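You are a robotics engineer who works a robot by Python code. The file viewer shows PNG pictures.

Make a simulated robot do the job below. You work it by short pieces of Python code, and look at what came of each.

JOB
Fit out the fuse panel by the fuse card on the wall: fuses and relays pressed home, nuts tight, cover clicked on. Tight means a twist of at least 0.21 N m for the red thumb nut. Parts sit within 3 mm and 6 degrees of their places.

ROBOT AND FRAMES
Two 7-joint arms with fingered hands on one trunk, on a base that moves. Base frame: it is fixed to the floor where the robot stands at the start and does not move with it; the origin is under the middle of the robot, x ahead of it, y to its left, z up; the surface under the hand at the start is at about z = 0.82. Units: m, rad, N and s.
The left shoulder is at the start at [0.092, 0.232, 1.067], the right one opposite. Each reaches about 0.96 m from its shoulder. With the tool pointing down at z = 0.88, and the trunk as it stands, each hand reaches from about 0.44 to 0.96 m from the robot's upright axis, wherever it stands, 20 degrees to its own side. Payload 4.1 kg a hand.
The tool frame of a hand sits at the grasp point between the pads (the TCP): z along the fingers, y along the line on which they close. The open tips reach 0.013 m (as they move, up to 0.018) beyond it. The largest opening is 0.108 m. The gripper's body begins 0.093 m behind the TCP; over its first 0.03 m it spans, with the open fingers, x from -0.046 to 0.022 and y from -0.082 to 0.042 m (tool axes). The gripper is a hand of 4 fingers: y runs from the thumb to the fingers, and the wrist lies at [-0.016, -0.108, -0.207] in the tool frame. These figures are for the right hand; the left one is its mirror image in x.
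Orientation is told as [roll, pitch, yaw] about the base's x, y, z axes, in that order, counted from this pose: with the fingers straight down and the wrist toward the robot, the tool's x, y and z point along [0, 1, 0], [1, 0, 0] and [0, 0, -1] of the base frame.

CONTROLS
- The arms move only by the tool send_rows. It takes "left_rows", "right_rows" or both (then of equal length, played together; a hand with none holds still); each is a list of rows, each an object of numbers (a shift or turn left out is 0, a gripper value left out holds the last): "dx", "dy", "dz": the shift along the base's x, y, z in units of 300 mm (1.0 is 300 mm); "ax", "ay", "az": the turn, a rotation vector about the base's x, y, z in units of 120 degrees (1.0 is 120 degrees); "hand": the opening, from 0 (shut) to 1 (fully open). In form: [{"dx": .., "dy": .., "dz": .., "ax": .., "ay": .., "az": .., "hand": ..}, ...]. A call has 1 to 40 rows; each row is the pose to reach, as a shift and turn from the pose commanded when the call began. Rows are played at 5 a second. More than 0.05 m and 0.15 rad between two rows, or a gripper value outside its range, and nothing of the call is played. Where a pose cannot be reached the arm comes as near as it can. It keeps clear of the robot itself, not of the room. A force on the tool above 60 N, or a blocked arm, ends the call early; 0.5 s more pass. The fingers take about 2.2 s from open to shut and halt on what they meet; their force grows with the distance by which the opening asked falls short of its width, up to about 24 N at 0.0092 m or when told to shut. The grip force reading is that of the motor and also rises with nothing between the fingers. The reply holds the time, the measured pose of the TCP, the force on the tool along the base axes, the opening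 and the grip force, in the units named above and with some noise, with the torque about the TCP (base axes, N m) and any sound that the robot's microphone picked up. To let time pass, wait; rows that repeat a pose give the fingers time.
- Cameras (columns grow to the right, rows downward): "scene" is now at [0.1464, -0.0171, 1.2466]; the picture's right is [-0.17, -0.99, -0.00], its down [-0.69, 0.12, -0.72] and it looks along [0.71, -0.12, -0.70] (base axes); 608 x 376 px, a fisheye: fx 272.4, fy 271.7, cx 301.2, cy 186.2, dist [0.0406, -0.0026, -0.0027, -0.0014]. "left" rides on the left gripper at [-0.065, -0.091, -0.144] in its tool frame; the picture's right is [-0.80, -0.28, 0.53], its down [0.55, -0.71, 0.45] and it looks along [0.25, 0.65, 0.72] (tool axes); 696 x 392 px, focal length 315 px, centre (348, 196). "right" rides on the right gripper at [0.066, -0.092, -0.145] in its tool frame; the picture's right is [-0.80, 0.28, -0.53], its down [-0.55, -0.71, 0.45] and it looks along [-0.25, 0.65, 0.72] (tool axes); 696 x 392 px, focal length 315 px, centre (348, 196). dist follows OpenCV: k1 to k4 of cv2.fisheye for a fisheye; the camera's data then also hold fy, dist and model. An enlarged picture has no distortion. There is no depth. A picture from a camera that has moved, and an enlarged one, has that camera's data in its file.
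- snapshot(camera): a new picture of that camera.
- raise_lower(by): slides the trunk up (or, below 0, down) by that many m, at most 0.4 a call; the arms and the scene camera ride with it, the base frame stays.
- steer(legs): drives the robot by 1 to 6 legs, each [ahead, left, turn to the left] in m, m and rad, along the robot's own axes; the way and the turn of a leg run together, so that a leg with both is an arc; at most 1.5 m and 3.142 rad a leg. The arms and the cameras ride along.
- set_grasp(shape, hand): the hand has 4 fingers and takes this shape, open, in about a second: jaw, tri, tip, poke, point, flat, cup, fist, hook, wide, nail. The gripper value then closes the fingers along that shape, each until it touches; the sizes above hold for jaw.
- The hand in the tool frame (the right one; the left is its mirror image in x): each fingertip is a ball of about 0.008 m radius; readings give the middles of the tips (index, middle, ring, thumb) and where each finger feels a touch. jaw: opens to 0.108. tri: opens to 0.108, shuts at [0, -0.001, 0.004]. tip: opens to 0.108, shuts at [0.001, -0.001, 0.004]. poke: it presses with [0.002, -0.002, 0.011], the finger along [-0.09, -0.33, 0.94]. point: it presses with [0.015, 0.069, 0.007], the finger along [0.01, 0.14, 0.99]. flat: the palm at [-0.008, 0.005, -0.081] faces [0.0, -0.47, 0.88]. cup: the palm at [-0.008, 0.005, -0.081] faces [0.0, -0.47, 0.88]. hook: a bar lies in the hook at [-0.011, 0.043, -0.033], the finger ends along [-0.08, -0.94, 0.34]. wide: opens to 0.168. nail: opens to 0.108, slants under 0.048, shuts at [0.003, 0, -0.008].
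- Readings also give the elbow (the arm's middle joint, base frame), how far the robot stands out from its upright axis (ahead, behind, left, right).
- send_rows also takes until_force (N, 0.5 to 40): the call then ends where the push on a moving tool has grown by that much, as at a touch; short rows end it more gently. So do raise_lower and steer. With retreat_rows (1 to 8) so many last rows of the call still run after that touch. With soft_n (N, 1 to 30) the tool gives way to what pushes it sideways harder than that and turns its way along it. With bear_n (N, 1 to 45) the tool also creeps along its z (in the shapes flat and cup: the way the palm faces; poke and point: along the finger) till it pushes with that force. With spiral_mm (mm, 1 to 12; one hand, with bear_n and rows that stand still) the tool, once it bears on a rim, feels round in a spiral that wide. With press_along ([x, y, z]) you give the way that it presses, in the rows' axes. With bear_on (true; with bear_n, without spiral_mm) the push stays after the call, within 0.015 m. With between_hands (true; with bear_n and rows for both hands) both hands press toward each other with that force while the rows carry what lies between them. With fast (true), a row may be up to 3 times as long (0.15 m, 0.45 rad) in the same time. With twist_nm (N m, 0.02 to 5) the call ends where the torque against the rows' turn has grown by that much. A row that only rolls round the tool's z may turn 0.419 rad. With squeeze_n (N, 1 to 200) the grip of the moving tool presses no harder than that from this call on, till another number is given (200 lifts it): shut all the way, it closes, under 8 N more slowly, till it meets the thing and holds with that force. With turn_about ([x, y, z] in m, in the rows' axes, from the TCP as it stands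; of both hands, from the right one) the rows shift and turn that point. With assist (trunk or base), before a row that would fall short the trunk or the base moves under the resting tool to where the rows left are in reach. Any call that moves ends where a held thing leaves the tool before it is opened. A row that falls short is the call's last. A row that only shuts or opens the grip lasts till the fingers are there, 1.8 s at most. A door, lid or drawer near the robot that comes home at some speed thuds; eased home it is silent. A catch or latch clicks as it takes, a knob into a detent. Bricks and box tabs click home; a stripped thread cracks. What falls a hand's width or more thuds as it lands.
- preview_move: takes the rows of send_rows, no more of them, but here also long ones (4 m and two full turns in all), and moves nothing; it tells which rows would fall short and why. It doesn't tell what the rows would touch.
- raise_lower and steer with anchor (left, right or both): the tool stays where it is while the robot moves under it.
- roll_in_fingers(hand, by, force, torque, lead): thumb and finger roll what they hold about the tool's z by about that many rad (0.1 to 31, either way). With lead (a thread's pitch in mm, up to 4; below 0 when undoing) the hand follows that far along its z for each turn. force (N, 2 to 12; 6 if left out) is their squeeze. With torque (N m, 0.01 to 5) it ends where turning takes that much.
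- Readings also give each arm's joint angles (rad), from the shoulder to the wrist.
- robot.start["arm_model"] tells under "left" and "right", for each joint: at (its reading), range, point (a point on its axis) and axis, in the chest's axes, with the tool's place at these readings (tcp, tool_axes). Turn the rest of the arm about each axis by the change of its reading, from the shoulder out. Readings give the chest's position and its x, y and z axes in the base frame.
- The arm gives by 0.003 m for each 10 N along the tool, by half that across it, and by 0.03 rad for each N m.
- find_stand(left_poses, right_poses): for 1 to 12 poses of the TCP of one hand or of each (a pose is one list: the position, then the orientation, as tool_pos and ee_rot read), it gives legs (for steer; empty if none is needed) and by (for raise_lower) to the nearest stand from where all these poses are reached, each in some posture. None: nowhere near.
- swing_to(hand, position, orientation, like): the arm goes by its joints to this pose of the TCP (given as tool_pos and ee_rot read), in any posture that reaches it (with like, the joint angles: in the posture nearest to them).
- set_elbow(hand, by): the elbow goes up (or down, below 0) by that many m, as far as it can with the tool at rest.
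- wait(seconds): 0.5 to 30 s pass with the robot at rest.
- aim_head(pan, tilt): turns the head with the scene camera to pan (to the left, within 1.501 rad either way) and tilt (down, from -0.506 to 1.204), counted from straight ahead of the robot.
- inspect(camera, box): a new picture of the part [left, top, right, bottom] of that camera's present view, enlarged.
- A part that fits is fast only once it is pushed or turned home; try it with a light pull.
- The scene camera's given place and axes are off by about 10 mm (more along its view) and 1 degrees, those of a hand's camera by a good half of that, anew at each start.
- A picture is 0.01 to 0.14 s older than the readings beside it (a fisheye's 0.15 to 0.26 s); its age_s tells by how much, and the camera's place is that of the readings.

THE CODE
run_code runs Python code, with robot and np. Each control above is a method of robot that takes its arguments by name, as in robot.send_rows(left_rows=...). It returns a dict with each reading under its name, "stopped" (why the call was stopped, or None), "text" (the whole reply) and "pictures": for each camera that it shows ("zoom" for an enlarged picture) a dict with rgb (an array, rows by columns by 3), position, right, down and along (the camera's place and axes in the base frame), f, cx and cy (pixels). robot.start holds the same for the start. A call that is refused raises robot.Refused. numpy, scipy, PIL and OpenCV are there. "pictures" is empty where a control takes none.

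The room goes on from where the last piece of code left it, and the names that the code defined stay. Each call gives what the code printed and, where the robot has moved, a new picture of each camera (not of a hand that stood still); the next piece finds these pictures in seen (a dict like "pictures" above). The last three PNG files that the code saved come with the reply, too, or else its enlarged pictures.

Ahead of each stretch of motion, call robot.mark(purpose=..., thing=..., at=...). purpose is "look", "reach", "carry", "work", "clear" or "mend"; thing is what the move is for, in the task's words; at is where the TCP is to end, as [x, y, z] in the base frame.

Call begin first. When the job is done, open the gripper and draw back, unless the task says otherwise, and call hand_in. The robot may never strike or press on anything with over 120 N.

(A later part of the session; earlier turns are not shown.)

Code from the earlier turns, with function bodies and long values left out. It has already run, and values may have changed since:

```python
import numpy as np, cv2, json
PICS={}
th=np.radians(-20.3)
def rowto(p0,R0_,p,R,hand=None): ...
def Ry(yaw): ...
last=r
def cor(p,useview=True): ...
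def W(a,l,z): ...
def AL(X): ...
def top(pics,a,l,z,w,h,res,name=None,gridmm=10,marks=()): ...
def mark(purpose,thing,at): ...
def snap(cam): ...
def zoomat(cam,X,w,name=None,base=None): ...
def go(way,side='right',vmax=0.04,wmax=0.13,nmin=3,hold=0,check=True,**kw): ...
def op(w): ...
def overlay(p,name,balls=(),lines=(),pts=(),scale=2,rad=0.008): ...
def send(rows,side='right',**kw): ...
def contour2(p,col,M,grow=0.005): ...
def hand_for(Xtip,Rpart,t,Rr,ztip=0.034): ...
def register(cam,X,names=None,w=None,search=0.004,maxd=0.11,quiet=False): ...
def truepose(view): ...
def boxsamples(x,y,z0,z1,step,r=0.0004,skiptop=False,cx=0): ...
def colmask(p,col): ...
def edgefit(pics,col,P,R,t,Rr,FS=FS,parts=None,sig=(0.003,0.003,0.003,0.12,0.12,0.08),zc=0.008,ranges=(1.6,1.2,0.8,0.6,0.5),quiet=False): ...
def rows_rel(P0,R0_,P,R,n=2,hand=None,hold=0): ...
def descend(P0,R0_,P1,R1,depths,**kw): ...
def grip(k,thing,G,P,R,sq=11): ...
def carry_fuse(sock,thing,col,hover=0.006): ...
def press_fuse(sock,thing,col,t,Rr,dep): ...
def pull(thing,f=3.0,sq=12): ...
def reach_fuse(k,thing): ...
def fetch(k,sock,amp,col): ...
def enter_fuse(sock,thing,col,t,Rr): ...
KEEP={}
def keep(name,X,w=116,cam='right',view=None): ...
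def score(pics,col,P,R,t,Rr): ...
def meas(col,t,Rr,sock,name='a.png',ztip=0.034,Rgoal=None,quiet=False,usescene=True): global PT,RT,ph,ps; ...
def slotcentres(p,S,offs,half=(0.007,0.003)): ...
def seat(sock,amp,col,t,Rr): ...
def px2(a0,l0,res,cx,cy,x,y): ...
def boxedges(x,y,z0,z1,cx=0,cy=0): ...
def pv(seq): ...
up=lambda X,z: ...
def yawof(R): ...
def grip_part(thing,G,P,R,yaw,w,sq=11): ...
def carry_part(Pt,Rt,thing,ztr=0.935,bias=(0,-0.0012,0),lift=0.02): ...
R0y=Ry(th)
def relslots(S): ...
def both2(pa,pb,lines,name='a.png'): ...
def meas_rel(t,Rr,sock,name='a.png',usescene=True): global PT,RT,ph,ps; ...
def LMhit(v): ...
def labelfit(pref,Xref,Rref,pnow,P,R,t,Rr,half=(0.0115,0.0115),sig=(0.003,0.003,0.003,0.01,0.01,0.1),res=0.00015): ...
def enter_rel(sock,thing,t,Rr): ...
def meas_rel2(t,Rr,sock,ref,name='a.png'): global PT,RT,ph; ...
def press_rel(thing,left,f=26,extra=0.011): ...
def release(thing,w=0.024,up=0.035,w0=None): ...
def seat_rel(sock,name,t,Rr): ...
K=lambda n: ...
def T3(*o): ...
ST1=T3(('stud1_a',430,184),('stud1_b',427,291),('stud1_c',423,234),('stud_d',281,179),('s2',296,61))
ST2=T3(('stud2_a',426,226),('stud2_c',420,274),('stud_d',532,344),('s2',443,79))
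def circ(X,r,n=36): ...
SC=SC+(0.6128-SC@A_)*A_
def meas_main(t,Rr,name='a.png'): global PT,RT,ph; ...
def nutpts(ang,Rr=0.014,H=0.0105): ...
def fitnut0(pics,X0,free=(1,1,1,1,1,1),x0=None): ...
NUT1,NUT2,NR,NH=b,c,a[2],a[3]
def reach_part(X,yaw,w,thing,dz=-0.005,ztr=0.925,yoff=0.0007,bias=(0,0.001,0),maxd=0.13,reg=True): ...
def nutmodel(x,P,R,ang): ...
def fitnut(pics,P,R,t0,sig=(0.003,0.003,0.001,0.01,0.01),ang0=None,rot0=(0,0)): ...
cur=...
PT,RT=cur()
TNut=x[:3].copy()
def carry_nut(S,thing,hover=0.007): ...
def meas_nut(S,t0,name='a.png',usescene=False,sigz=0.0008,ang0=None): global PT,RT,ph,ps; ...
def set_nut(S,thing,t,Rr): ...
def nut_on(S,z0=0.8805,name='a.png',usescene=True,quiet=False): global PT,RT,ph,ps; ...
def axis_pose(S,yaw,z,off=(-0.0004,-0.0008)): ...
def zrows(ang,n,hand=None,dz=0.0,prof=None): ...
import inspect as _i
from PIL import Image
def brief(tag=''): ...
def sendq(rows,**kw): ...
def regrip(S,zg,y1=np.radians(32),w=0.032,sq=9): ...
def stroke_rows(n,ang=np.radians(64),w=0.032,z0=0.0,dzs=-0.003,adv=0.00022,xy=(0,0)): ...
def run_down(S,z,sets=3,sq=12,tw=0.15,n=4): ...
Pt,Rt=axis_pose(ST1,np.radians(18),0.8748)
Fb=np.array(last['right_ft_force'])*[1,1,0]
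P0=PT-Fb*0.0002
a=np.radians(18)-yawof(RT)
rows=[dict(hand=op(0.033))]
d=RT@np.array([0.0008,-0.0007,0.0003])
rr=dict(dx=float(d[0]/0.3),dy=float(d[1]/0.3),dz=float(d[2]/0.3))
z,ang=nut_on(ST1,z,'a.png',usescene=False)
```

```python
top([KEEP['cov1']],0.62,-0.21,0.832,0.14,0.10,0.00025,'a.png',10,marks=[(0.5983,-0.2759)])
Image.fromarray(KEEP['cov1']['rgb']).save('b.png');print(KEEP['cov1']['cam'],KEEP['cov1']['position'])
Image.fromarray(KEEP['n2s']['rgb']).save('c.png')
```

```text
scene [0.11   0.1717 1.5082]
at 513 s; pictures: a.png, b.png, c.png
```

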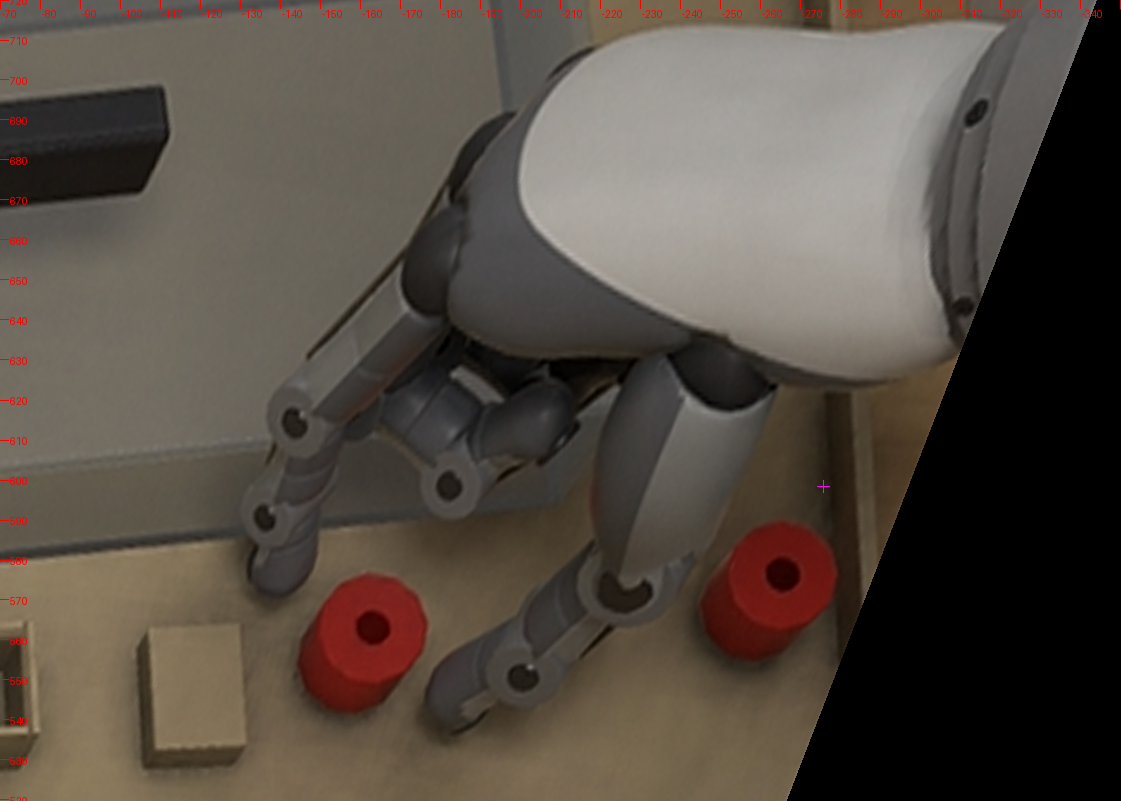

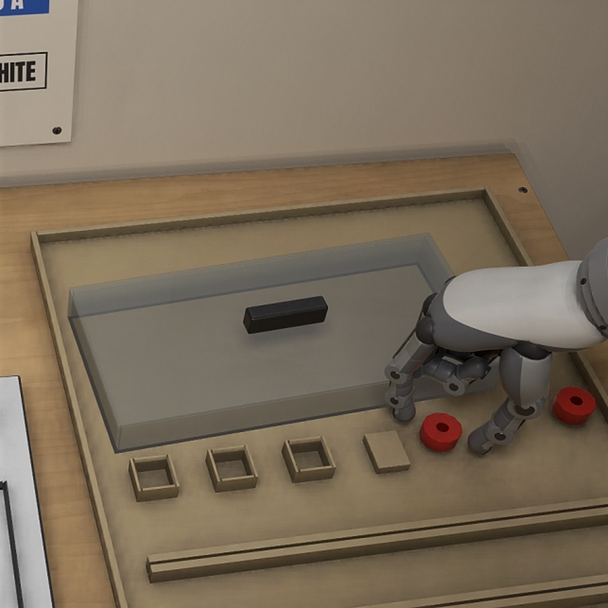

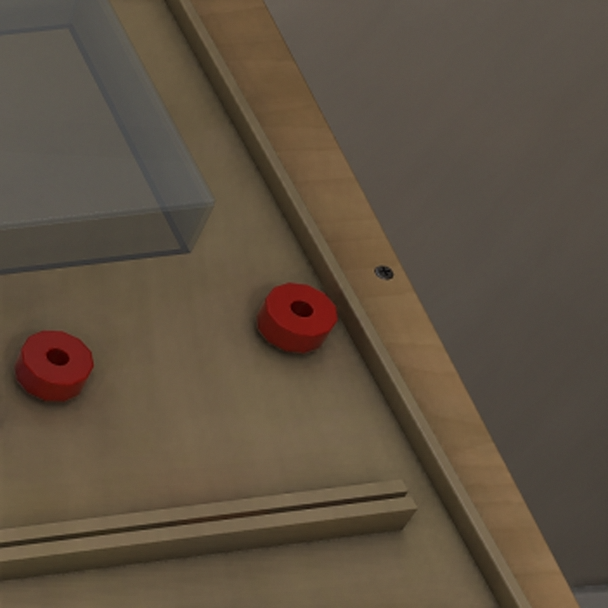

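```python
top([cor(KEEP['cov1'])],0.62,-0.21,0.8413,0.14,0.10,0.00025,'a.png',10,marks=[(0.5983,-0.2759)])
top([cor(KEEP['n2s'])],0.60,-0.26,0.836,0.08,0.08,0.00025,'b.png',10,marks=[(0.5983,-0.2759)])
```

```text
at 513 s; pictures: a.png, b.png
```

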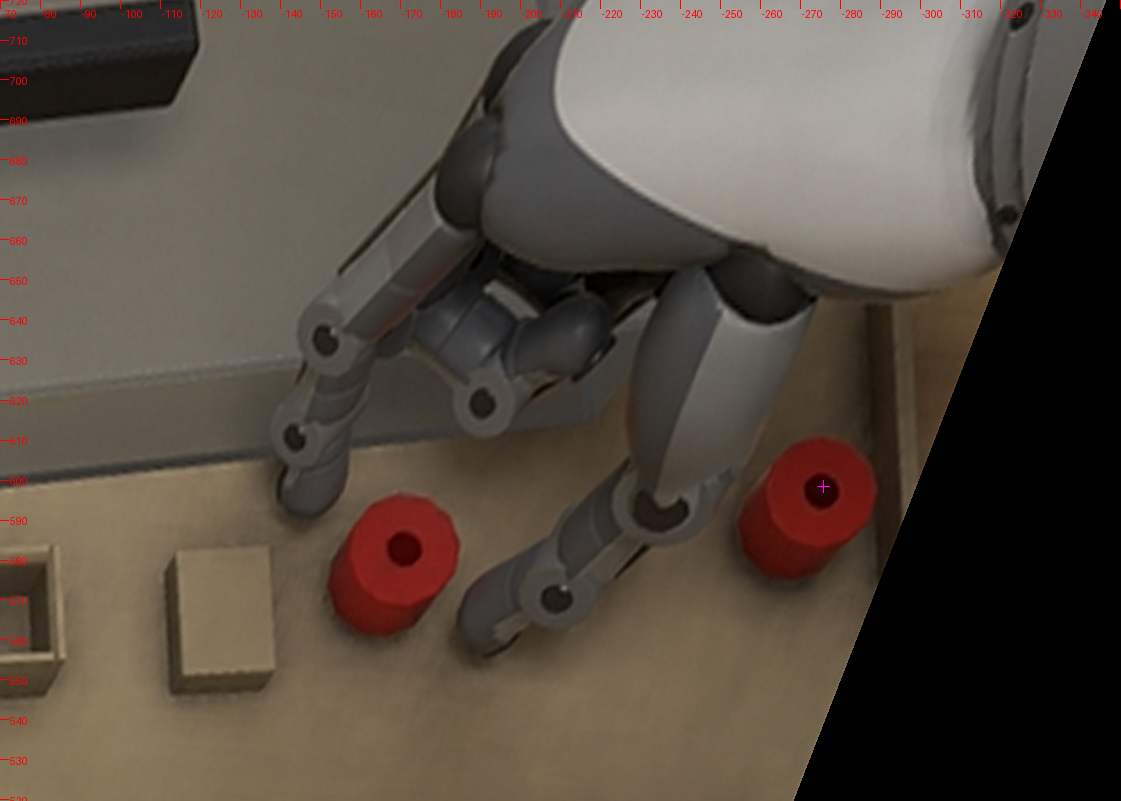

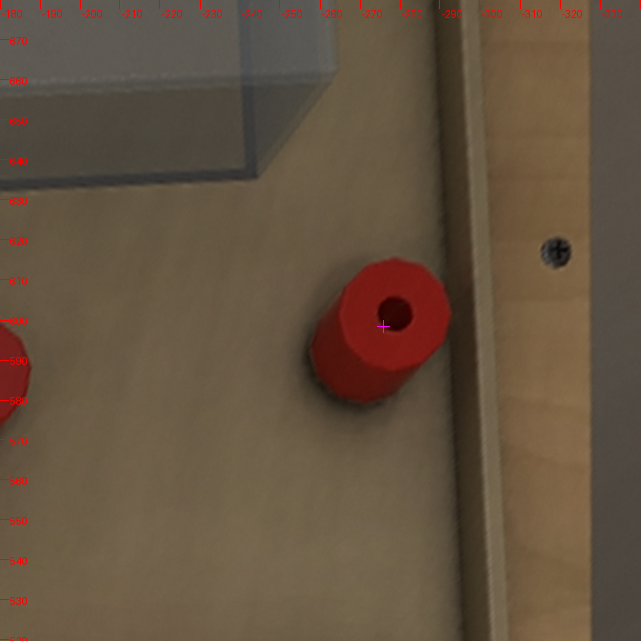

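```python
release('red thumb nut',w=0.036,up=0.035,w0=0.031)
N2=NUT2[0].copy();yw=np.radians(14.6);Rg=Ry(th+yw)
G2=N2-Rg@TNut*[1,1,0]+[0,0,-0.0013]
P,R=cur();mark('reach','red thumb nut',G2)
d=(G2-P)*[1,1,0];n=d/np.linalg.norm(d)
go([(up(P+0.05*n,0.945),Ry(th+0.1*yw),op(0.038)),(up(G2-0.05*n,0.945),Rg,None,0.036),(G2+[0,0,0.05],Rg,None,0.022),(G2+[0,0,0.016],Rg,None,0.014),(G2+[0,0,0.015],Rg,None,0.001)])
P,R=cur();print(AL(P-G2)*1000)
ph=zoomat('right',N2,200);x,ang,lines=fitnut([ph],N2,R0y,np.zeros(3),sig=(0.004,0.004,0.001,0.004,0.004));overlay(ph,'a.png',lines=lines)
```

```text
t 514.9 AL [0.6124 0.2261 0.9091] rot [0.74 0.29 0.02] F [-0.8, 0.6, -0.9] M [0.0, 0.02, -0.01] w 0.0373 gf 0.0 q [1.028, 0.543, -1.375, 1.593, 0.464, -1.264, 1.574] stop None
   > right joints allow a turn about the tool's z of: [1.745, -1.047]
t 520.1 AL [ 0.6008 -0.2745  0.8553] rot [-0.06  0.11 14.57] F [-0.1, -0.5, -0.8] M [-0.01, 0.01, 0.01] w 0.0348 gf 0.0 q [0.782, 1.318, -1.48, 1.452, 1.016, -0.216, 0.648] stop None
   > right joints allow a turn about the tool's z of: [2.618, 0.0]
[ 2.1482  0.1439 15.7979]
nut top centre (tool mm) [ 0.76  0.41 -0.32] tilt [ 0. -0.] vertex angle 0.5 [0.83]
at 520 s; pictures: scene, right, a.png
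```

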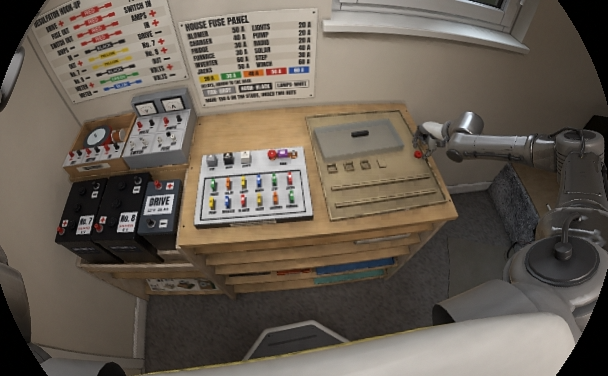

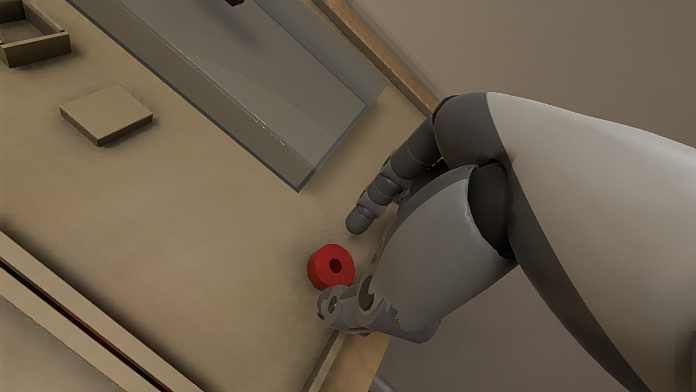

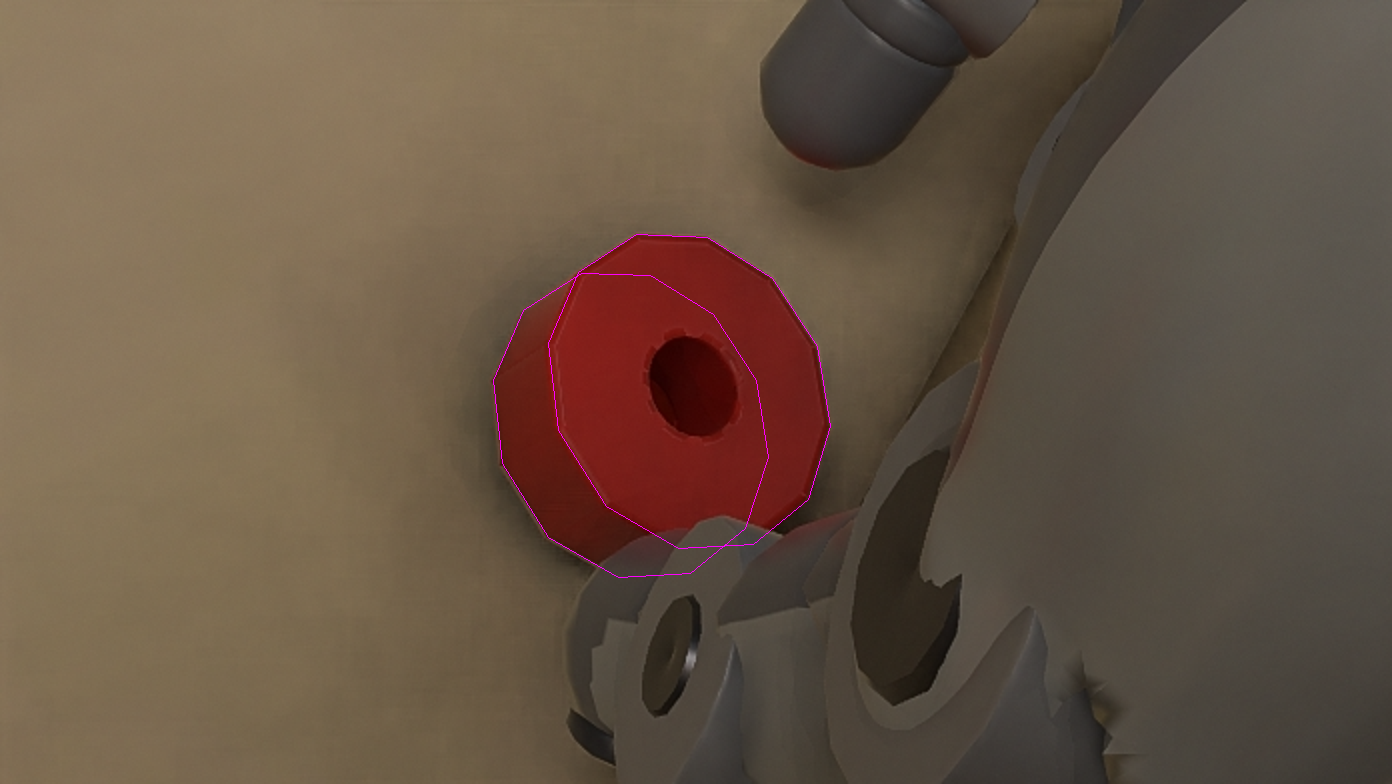

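```python
N2m=N2+R0y@x[:3]
vs=register('scene',W(0.5,0.29,0.86),maxd=0.35)
for nm,X,w in [('fr_all',W(0.484,0.294,0.86),150),('fr_FL',W(0.415,0.435,0.86),50),('fr_FR',W(0.415,0.15,0.86),50),('fr_BL',W(0.55,0.435,0.86),50),('fr_BR',W(0.55,0.15,0.86),50),('nut1_done',SC,50),('cov2',W(0.68,-0.076,0.85),130),('cov2h',W(0.68,-0.076,0.87),40),('cov2L',W(0.665,0.065,0.84),60),('cov2R',W(0.695,-0.22,0.84),60)]:
    keep(nm,X,w,'scene',vs)
KEEP['cov2hand']=dict(snap('right'),cam='right')
KEEP['cov2hz']=zoomat('right',W(0.66,-0.2,0.84),300)
Image.fromarray(KEEP['nut1_done']['rgb']).save('a.png');Image.fromarray(KEEP['fr_all']['rgb']).resize((1216,1216),Image.BICUBIC).save('b.png')
G2=N2m-Rg@TNut*[1,1,0]+[0,0,-0.0013]
P,R=cur();mark('reach','red thumb nut',G2)
rows=rows_rel(P,R,G2,Rg,3,op(0.036))
rows[-1]['hand']=op(0.033)
send(rows)
P,R=cur();print(AL(P-G2)*1000,last['right_fingertips'])
```

```text
scene148 16 marks [-0.7  0.2  1.6 -0.1 -0.2  0.2] rms mm 0.03
t 521.2 AL [ 0.6003 -0.2745  0.8396] rot [ 0.06  0.11 15.03] F [0.0, -0.5, 0.6] M [-0.01, -0.02, -0.03] w 0.0316 gf 0.1 q [0.766, 1.288, -1.484, 1.415, 1.018, -0.194, 0.632] stop None
   > right_touch: [[0.0029, 0.0274, 0.0129], -, -, -]
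   > right joints allow a turn about the tool's z of: [2.618, 0.0]
[-0.0825  0.5897 -1.344 ] [[-0.0002, 0.0251, 0.0046], [-0.0102, -0.0041, -0.0511], [-0.0274, -0.0079, -0.0605], [-0.0014, -0.0254, 0.0044]]
at 521 s; pictures: scene, right, a.png, b.png
```

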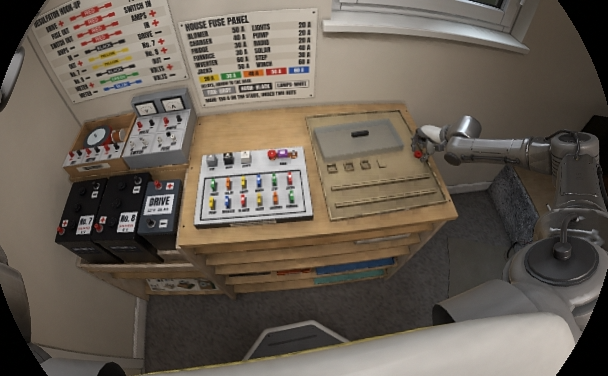

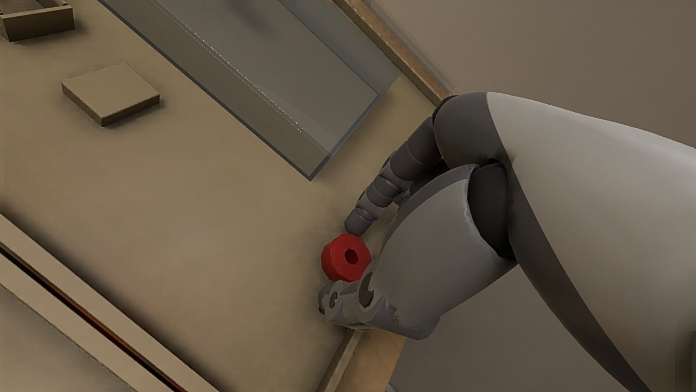

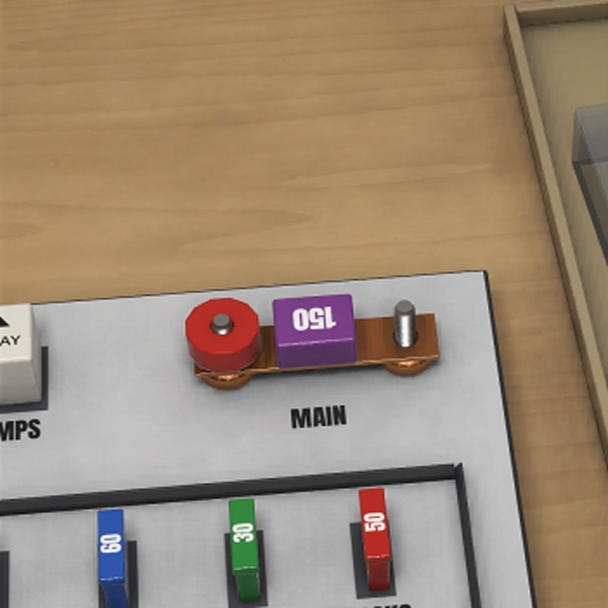

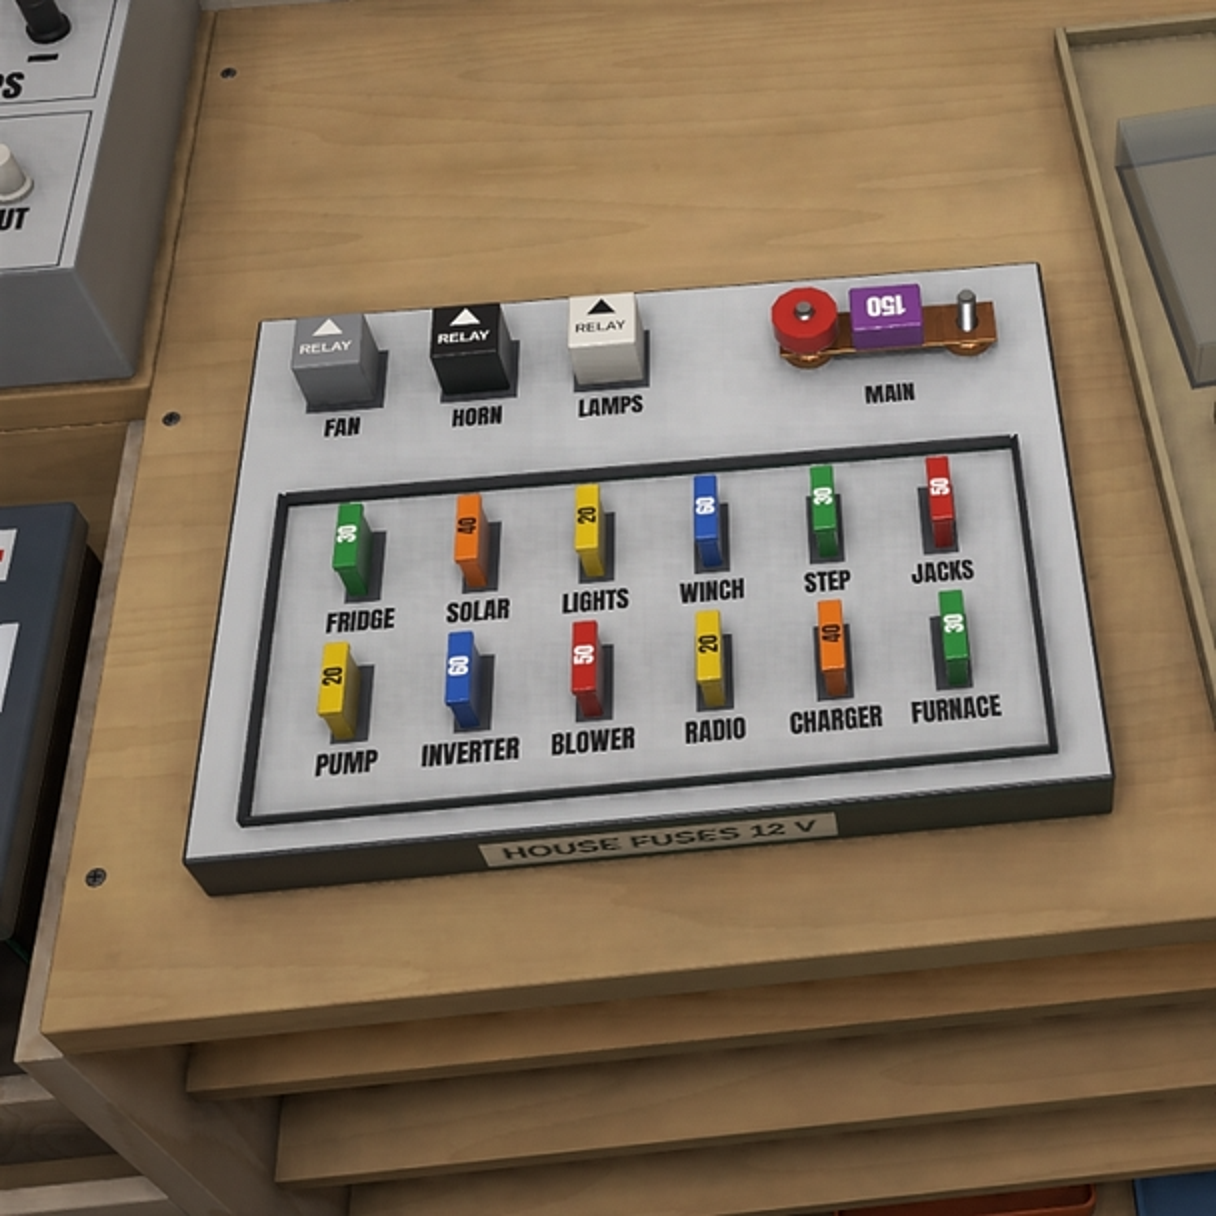

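```python
mark('reach','red thumb nut',G2)
r=rowto(P,R,P+(G2-P)*[0.8,0.8,1.0],Rg)
send([dict(r,hand=op(0.030)),dict(r,hand=0.0)],squeeze_n=9);print(last['right_fingertips'])
P,R=cur();ph=zoomat('right',P+R@(TNut+[0,0,0.008]),170)
x,ang,lines=fitnut([ph],P,R,TNut,sig=(0.003,0.003,0.002,0.05,0.05));overlay(ph,'a.png',lines=lines);TN2=x[:3].copy();ANG2=ang
if last['right_grip_force']>6 and 0.02<last['right_gripper_width']<0.027:
    YS=np.radians(31);RS=Ry(th+YS)
    Pt=ST2+[0,0,0.007+0.016]-RS@TN2;mark('carry','red thumb nut',Pt);y0=yawof(R)
    d=(Pt-P)*[1,1,0];n=d/np.linalg.norm(d)
    go([(P+[0,0,0.03],R,None,0.013),(up(P+0.03*n,0.935),Ry(th+y0+(YS-y0)*0.06),None),(up(Pt-0.03*n,0.945),Ry(th+YS+(y0-YS)*0.04),None,0.035),(Pt+[0,0,0.014],RS,None,0.013),(Pt+[0,0,0.001],RS,None,0.008),(Pt,RS,None,0.001)])
    t2,Rr2,ang2=meas_nut(ST2,TN2,'b.png',usescene=True,ang0=ANG2)
```

```text
t 523.0 AL [ 0.6002 -0.2746  0.84  ] rot [ 0.06  0.11 15.03] F [0.1, -0.1, 0.2] M [0.0, -0.01, 0.0] w 0.0209 gf 8.6 q [0.768, 1.29, -1.485, 1.417, 1.021, -0.194, 0.63] stop None
   > right_touch: [[0.0009, 0.0129, 0.0042], -, -, [0.0004, -0.0129, 0.0024]]
   > right joints allow a turn about the tool's z of: [2.618, 0.0]
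[[0.0014, 0.018, 0.0052], [-0.0082, -0.0042, -0.058], [-0.0274, -0.0072, -0.066], [-0.001, -0.0194, 0.0032]]
nut top centre (tool mm) [ 0.18  0.02 -0.89] tilt [-0.3 -0. ] vertex angle 16.1 [0.59]
t 528.6 AL [0.6134 0.1605 0.902 ] rot [ 0.23 -0.34 30.5 ] F [-0.5, -0.2, -0.5] M [-0.03, 0.05, -0.01] w 0.0224 gf 8.9 q [1.002, 0.787, -1.41, 1.674, 0.595, -0.796, 1.042] stop None
   > right_touch: [[0.0, 0.0125, 0.0044], -, -, [0.0004, -0.013, 0.0032]]
   > right joints allow a turn about the tool's z of: [2.618, -0.524]
nut top centre (tool mm) [-0.24 -0.35 -1.03] tilt [-0.  -0.5] vertex angle 17.9 [0.58, 0.48]
nut bottom - stud top mm [1.52 0.84 7.62] top z 0.9036 axis lean deg (a,l) [0.6 0. ] ['tHORN', 'tLAMPS', 'tMAIN', 'tSTEP']
at 529 s; pictures: scene, right, a.png, b.png
```

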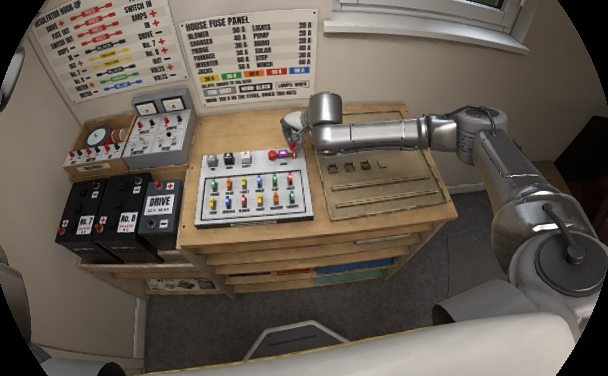

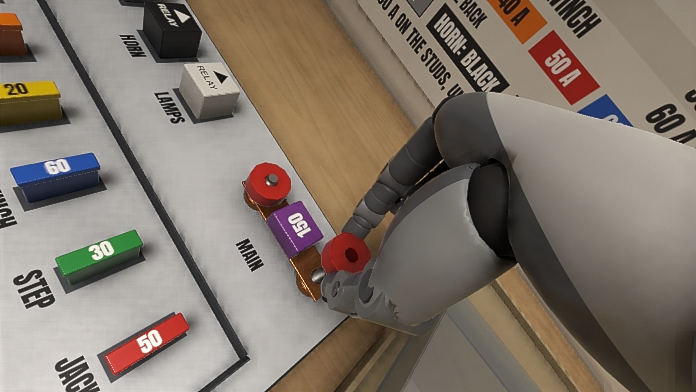

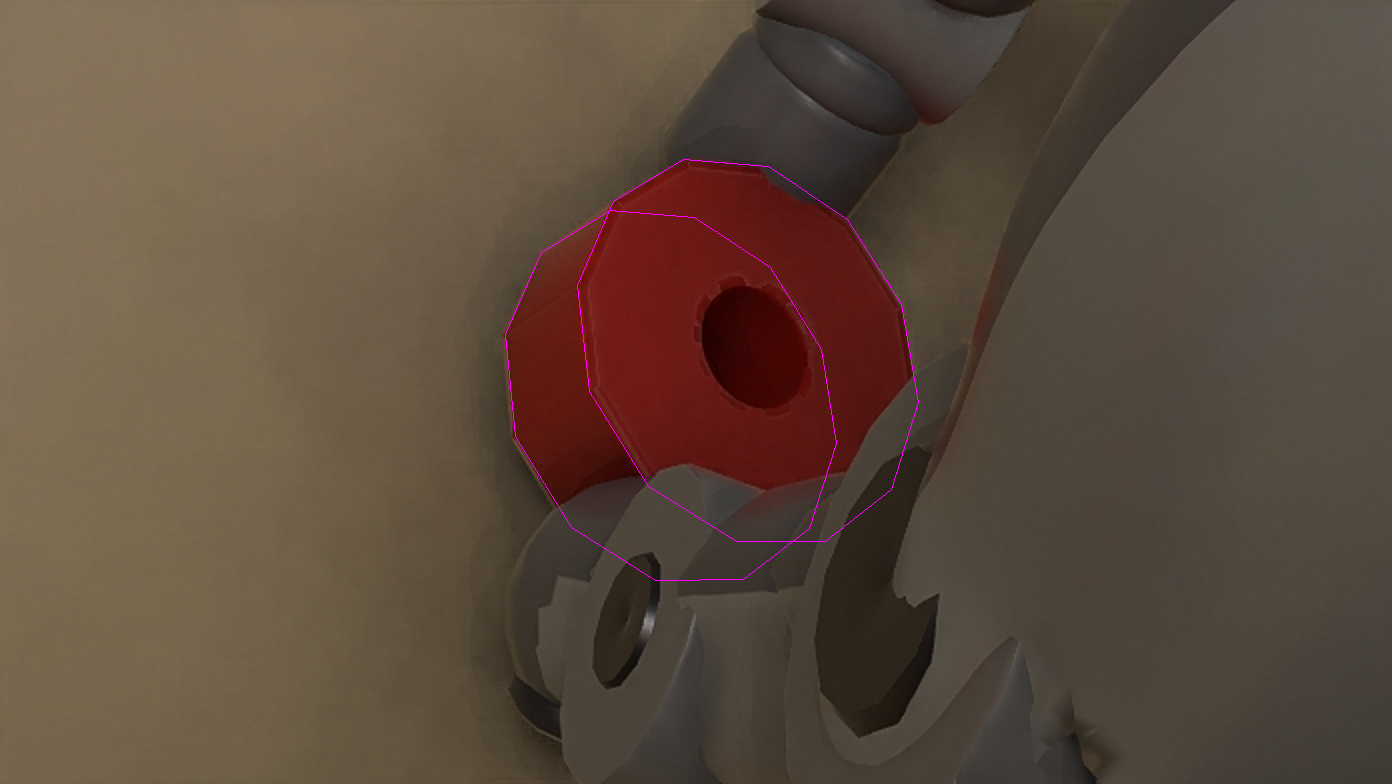

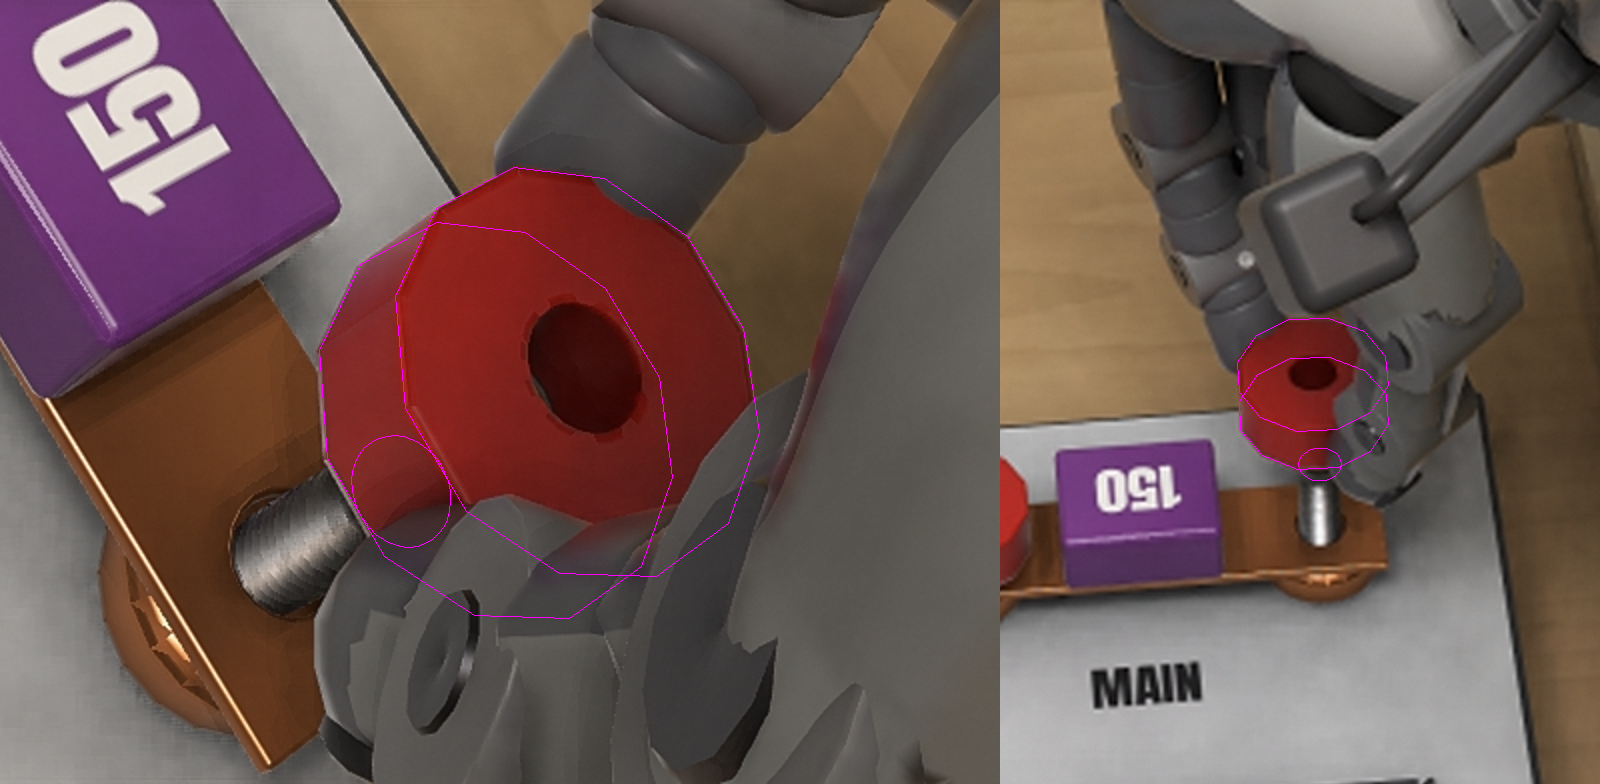

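```python
Rt=RS@Rr2.T;Pt=ST2+[0,0,0.002]-Rt@(t2+Rr2@[0,0,0.016]);Pt[:2]=PT[:2]+(Pt-PT)[:2]*0.95
mark('carry','red thumb nut',Pt-[0,0,0.016])
rows=[rowto(PT,RT,Pt-[0,0,d],Rt) for d in [0,0.001,0.0025,0.004,0.006,0.008,0.010,0.012,0.014,0.0155,0.017,0.0185]]
rows=[{k:x*0.6 for k,x in rows[0].items()}]+rows
send(rows,until_force=3)
t2b,Rr2b,ang2=meas_nut(ST2,t2,'b.png',usescene=True,ang0=ang2)
```

```text
t 530.8 AL [0.612  0.1586 0.8923] rot [ 0.57  0.11 30.96] F [0.7, -0.4, -0.4] M [-0.01, 0.03, -0.03] w 0.0225 gf 9.1 q [0.99, 0.777, -1.414, 1.653, 0.6, -0.777, 1.025] stop stopped in row 8 (right hand): the force on the tool changed by as much as was asked; the commanded pose now lies on the row's line, as far along as the tool got
   > right_touch: [[0.0, 0.0132, 0.0037], -, -, [-0.0001, -0.013, 0.0029]]
   > right joints allow a turn about the tool's z of: [2.618, -0.524]
   > stopped in row 8 (right hand): the force on the tool changed by as much as was asked; the commanded pose now lies on the row's line, as far along as the tool got
nut top centre (tool mm) [-0.11 -0.57 -1.25] tilt [-1.2 -0.2] vertex angle 17.3 [0.58, 0.49]
nut bottom - stud top mm [-0.    0.36 -2.87] top z 0.8931 axis lean deg (a,l) [0.9 1. ] ['tHORN', 'tLAMPS', 'tMAIN', 'tSTEP']
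at 531 s; pictures: scene, right, b.png
```

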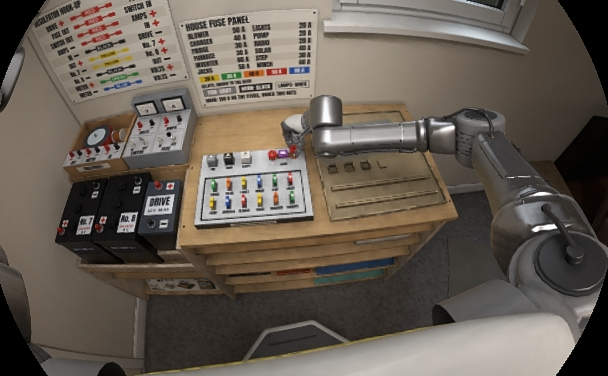

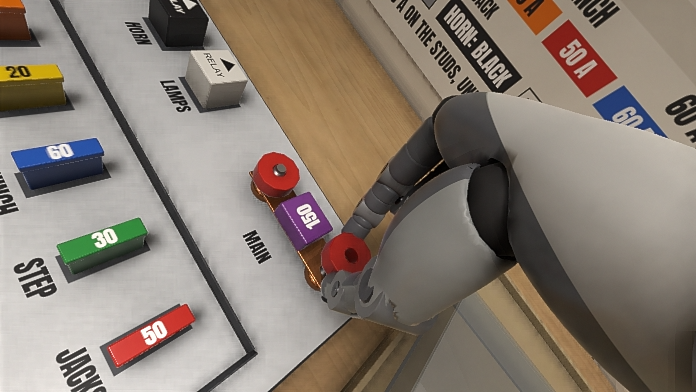

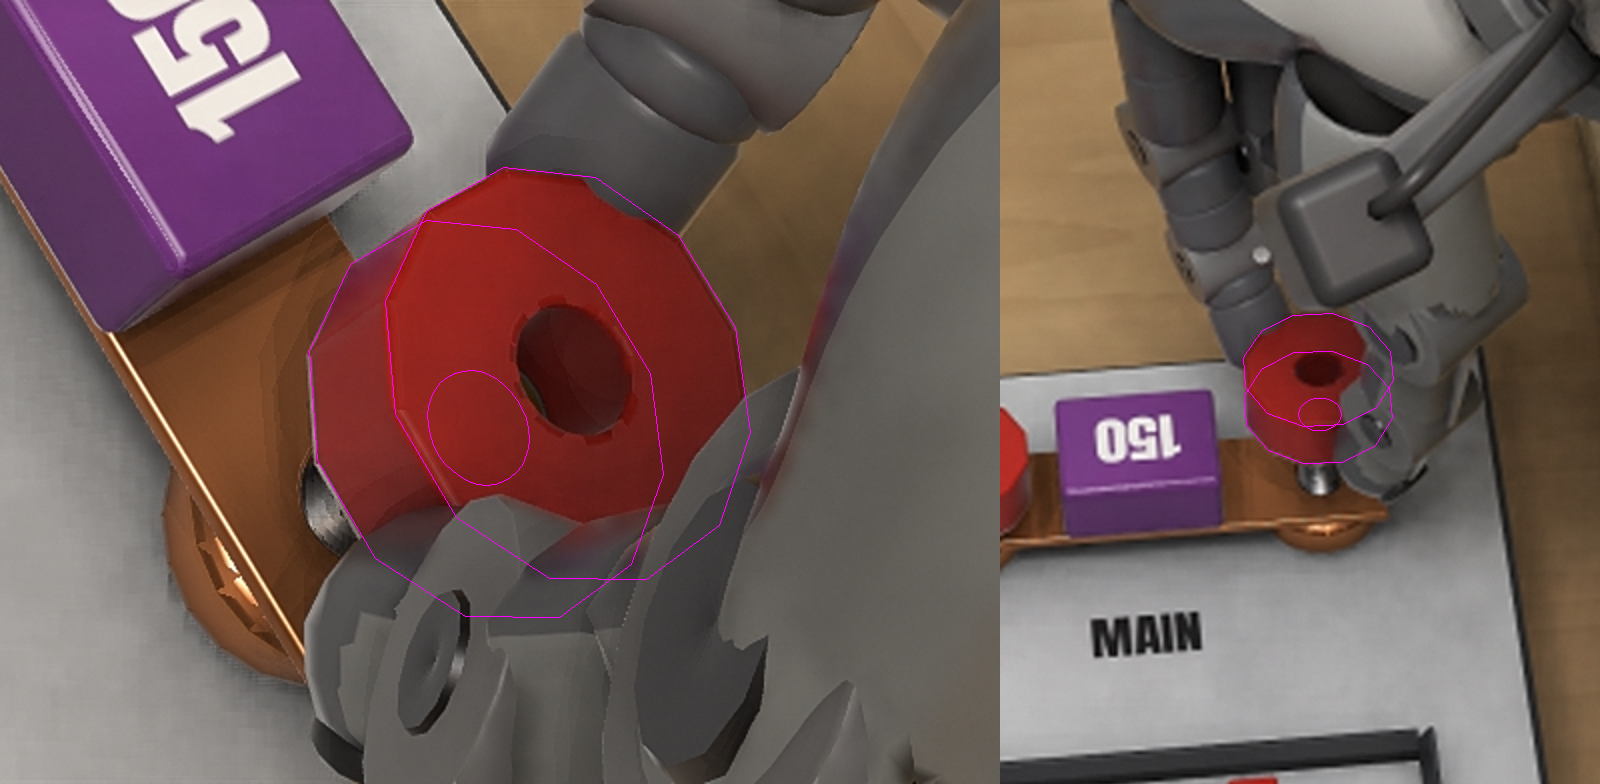

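```python
mark('carry','red thumb nut',PT-[0,0,0.011])
rows=[dict(dz=-d/0.3) for d in [0.002,0.004,0.006,0.008,0.0095,0.011,0.0122,0.0134]]
send(rows,until_force=3.5)
t2b,Rr2b,ang2=meas_nut(ST2,t2b,'b.png',usescene=True,ang0=ang2)
```

```text
t 533.5 AL [0.6124 0.1579 0.8817] rot [ 0.57  0.06 30.96] F [3.1, -0.7, 1.3] M [-0.04, -0.04, -0.04] w 0.0237 gf 9.2 q [0.97, 0.764, -1.412, 1.628, 0.583, -0.763, 1.023] stop stopped in row 8 (right hand): the force on the tool changed by as much as was asked; the commanded pose now lies on the row's line, as far along as the tool got
   > right_touch: [[0.0009, 0.0137, 0.0044], -, -, [-0.0001, -0.0132, 0.0027]]
   > right joints allow a turn about the tool's z of: [2.443, -0.524]
   > stopped in row 8 (right hand): the force on the tool changed by as much as was asked; the commanded pose now lies on the row's line, as far along as the tool got
nut top centre (tool mm) [-0.06  0.62 -0.86] tilt [-1.4 -1.4] vertex angle 17.8 [0.6, 0.42]
nut bottom - stud top mm [  1.13   0.12 -14.65] top z 0.8813 axis lean deg (a,l) [ 1.7 -0. ] ['tHORN', 'tLAMPS', 'tMAIN']
at 533 s; pictures: scene, right, b.png
```

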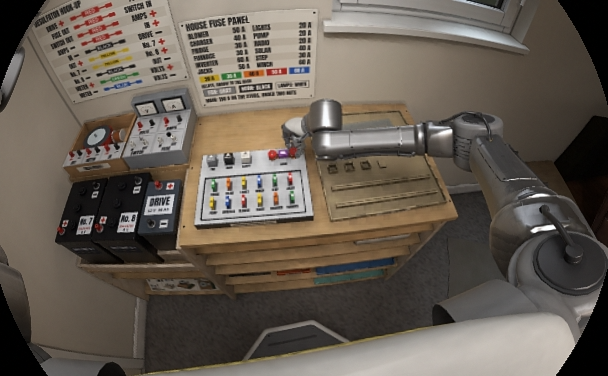

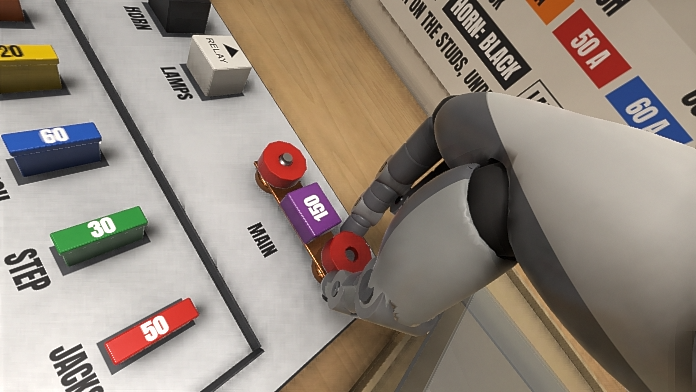

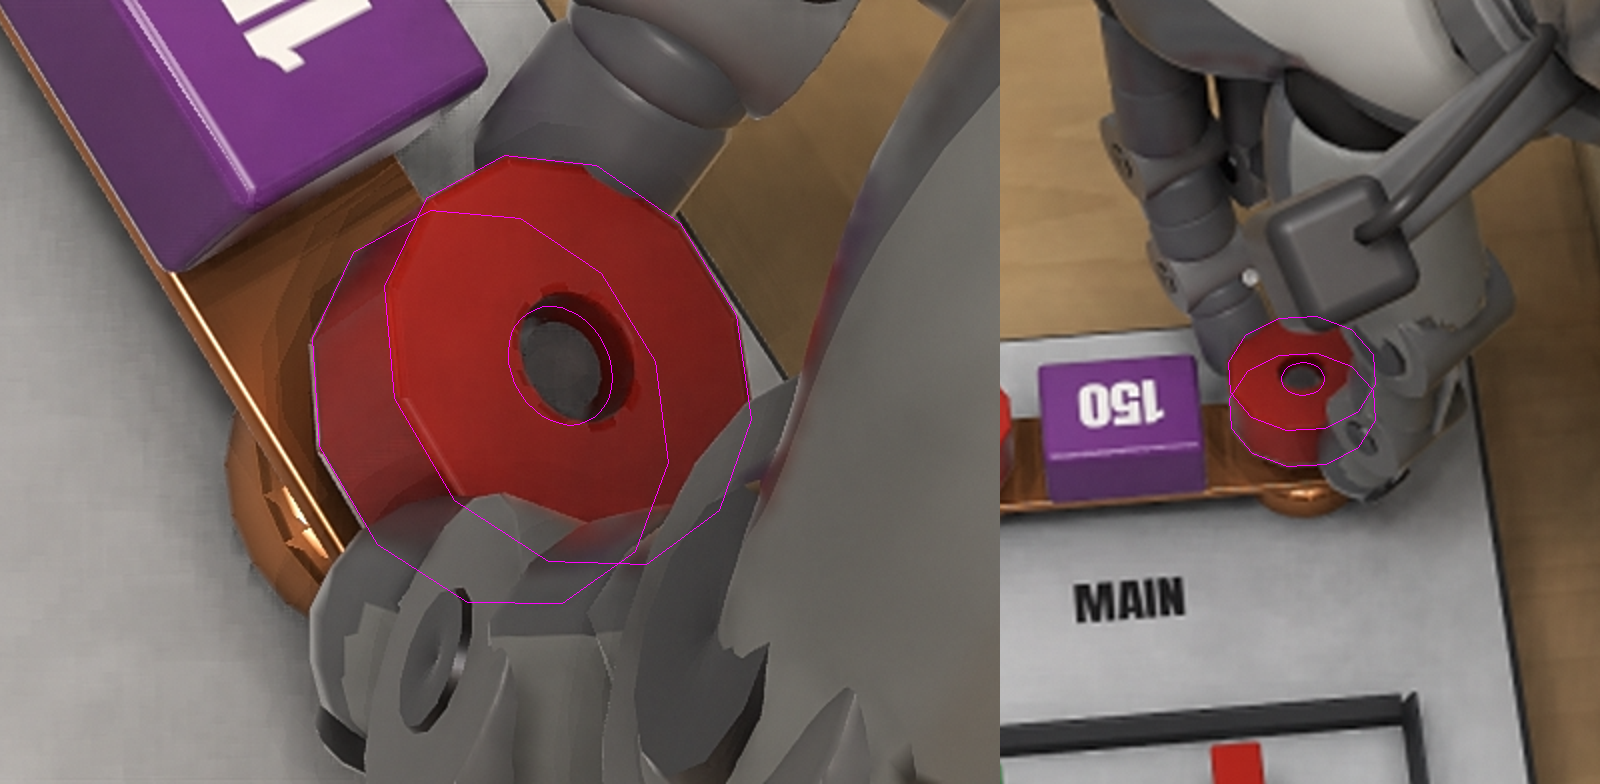

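```python
mark('work','red thumb nut',up(ST2,0.88))
d=W(0.0008,0.0004,0)
rows=zrows(np.radians(-63),4,0.0)
for i,r in enumerate(rows): r['dx']=float(d[0]/0.3);r['dy']=float(d[1]/0.3)
sendq(rows,bear_n=3,twist_nm=0.15);brief('first')
if not last['stopped']:
    sendq([dict(hand=op(0.032))]+zrows(np.radians(64),3,op(0.032),dz=0.001));brief('back')
    z,ang=nut_on(ST2,0.8817,'a.png',usescene=True)
    z=run_down(ST2,z,2,sq=10)
```

```text
first t 534.8 z 0.8797 yaw -31.6 F [0.5, -2.3, 2.9] M [-0.04, -0.01, 0.01] w 0.0236 g 9.2 stopped None []
back t 537.8 z 0.8805 yaw 32.4 F [-0.5, 0.4, 0.9] M [0.01, 0.05, -0.02] w 0.0332 g 0.1 stopped None []
nut top centre (tool mm) [ 0.13 -0.07 -0.45] tilt [0. 0.] vertex angle 18.2 [0.64]
nut top z 0.8821 hand-axis [ 0.73  1.   -0.6 ]
set 0 t 550.7 z 0.8791 yaw 32.0 F [1.0, 0.7, 0.0] M [-0.02, 0.0, 0.01] w 0.0333 g 0.0 stopped None []
nut top centre (tool mm) [ 0.16 -0.02 -0.07] tilt [0.  0.1] vertex angle 18.6 [0.72]
nut top z 0.8814 hand-axis [ 0.15  0.21 -1.47]
set 1 t 564.3 z 0.8786 yaw 32.0 F [0.5, -0.6, -0.3] M [-0.01, 0.0, 0.01] w 0.0332 g 0.1 stopped None []
nut top centre (tool mm) [-0.09 -0.03  0.31] tilt [-0.  0.] vertex angle 24.8 [0.77]
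nut top z 0.8803 hand-axis [-0.02 -0.9  -1.49]
at 564 s; pictures: scene, right, a.png
```

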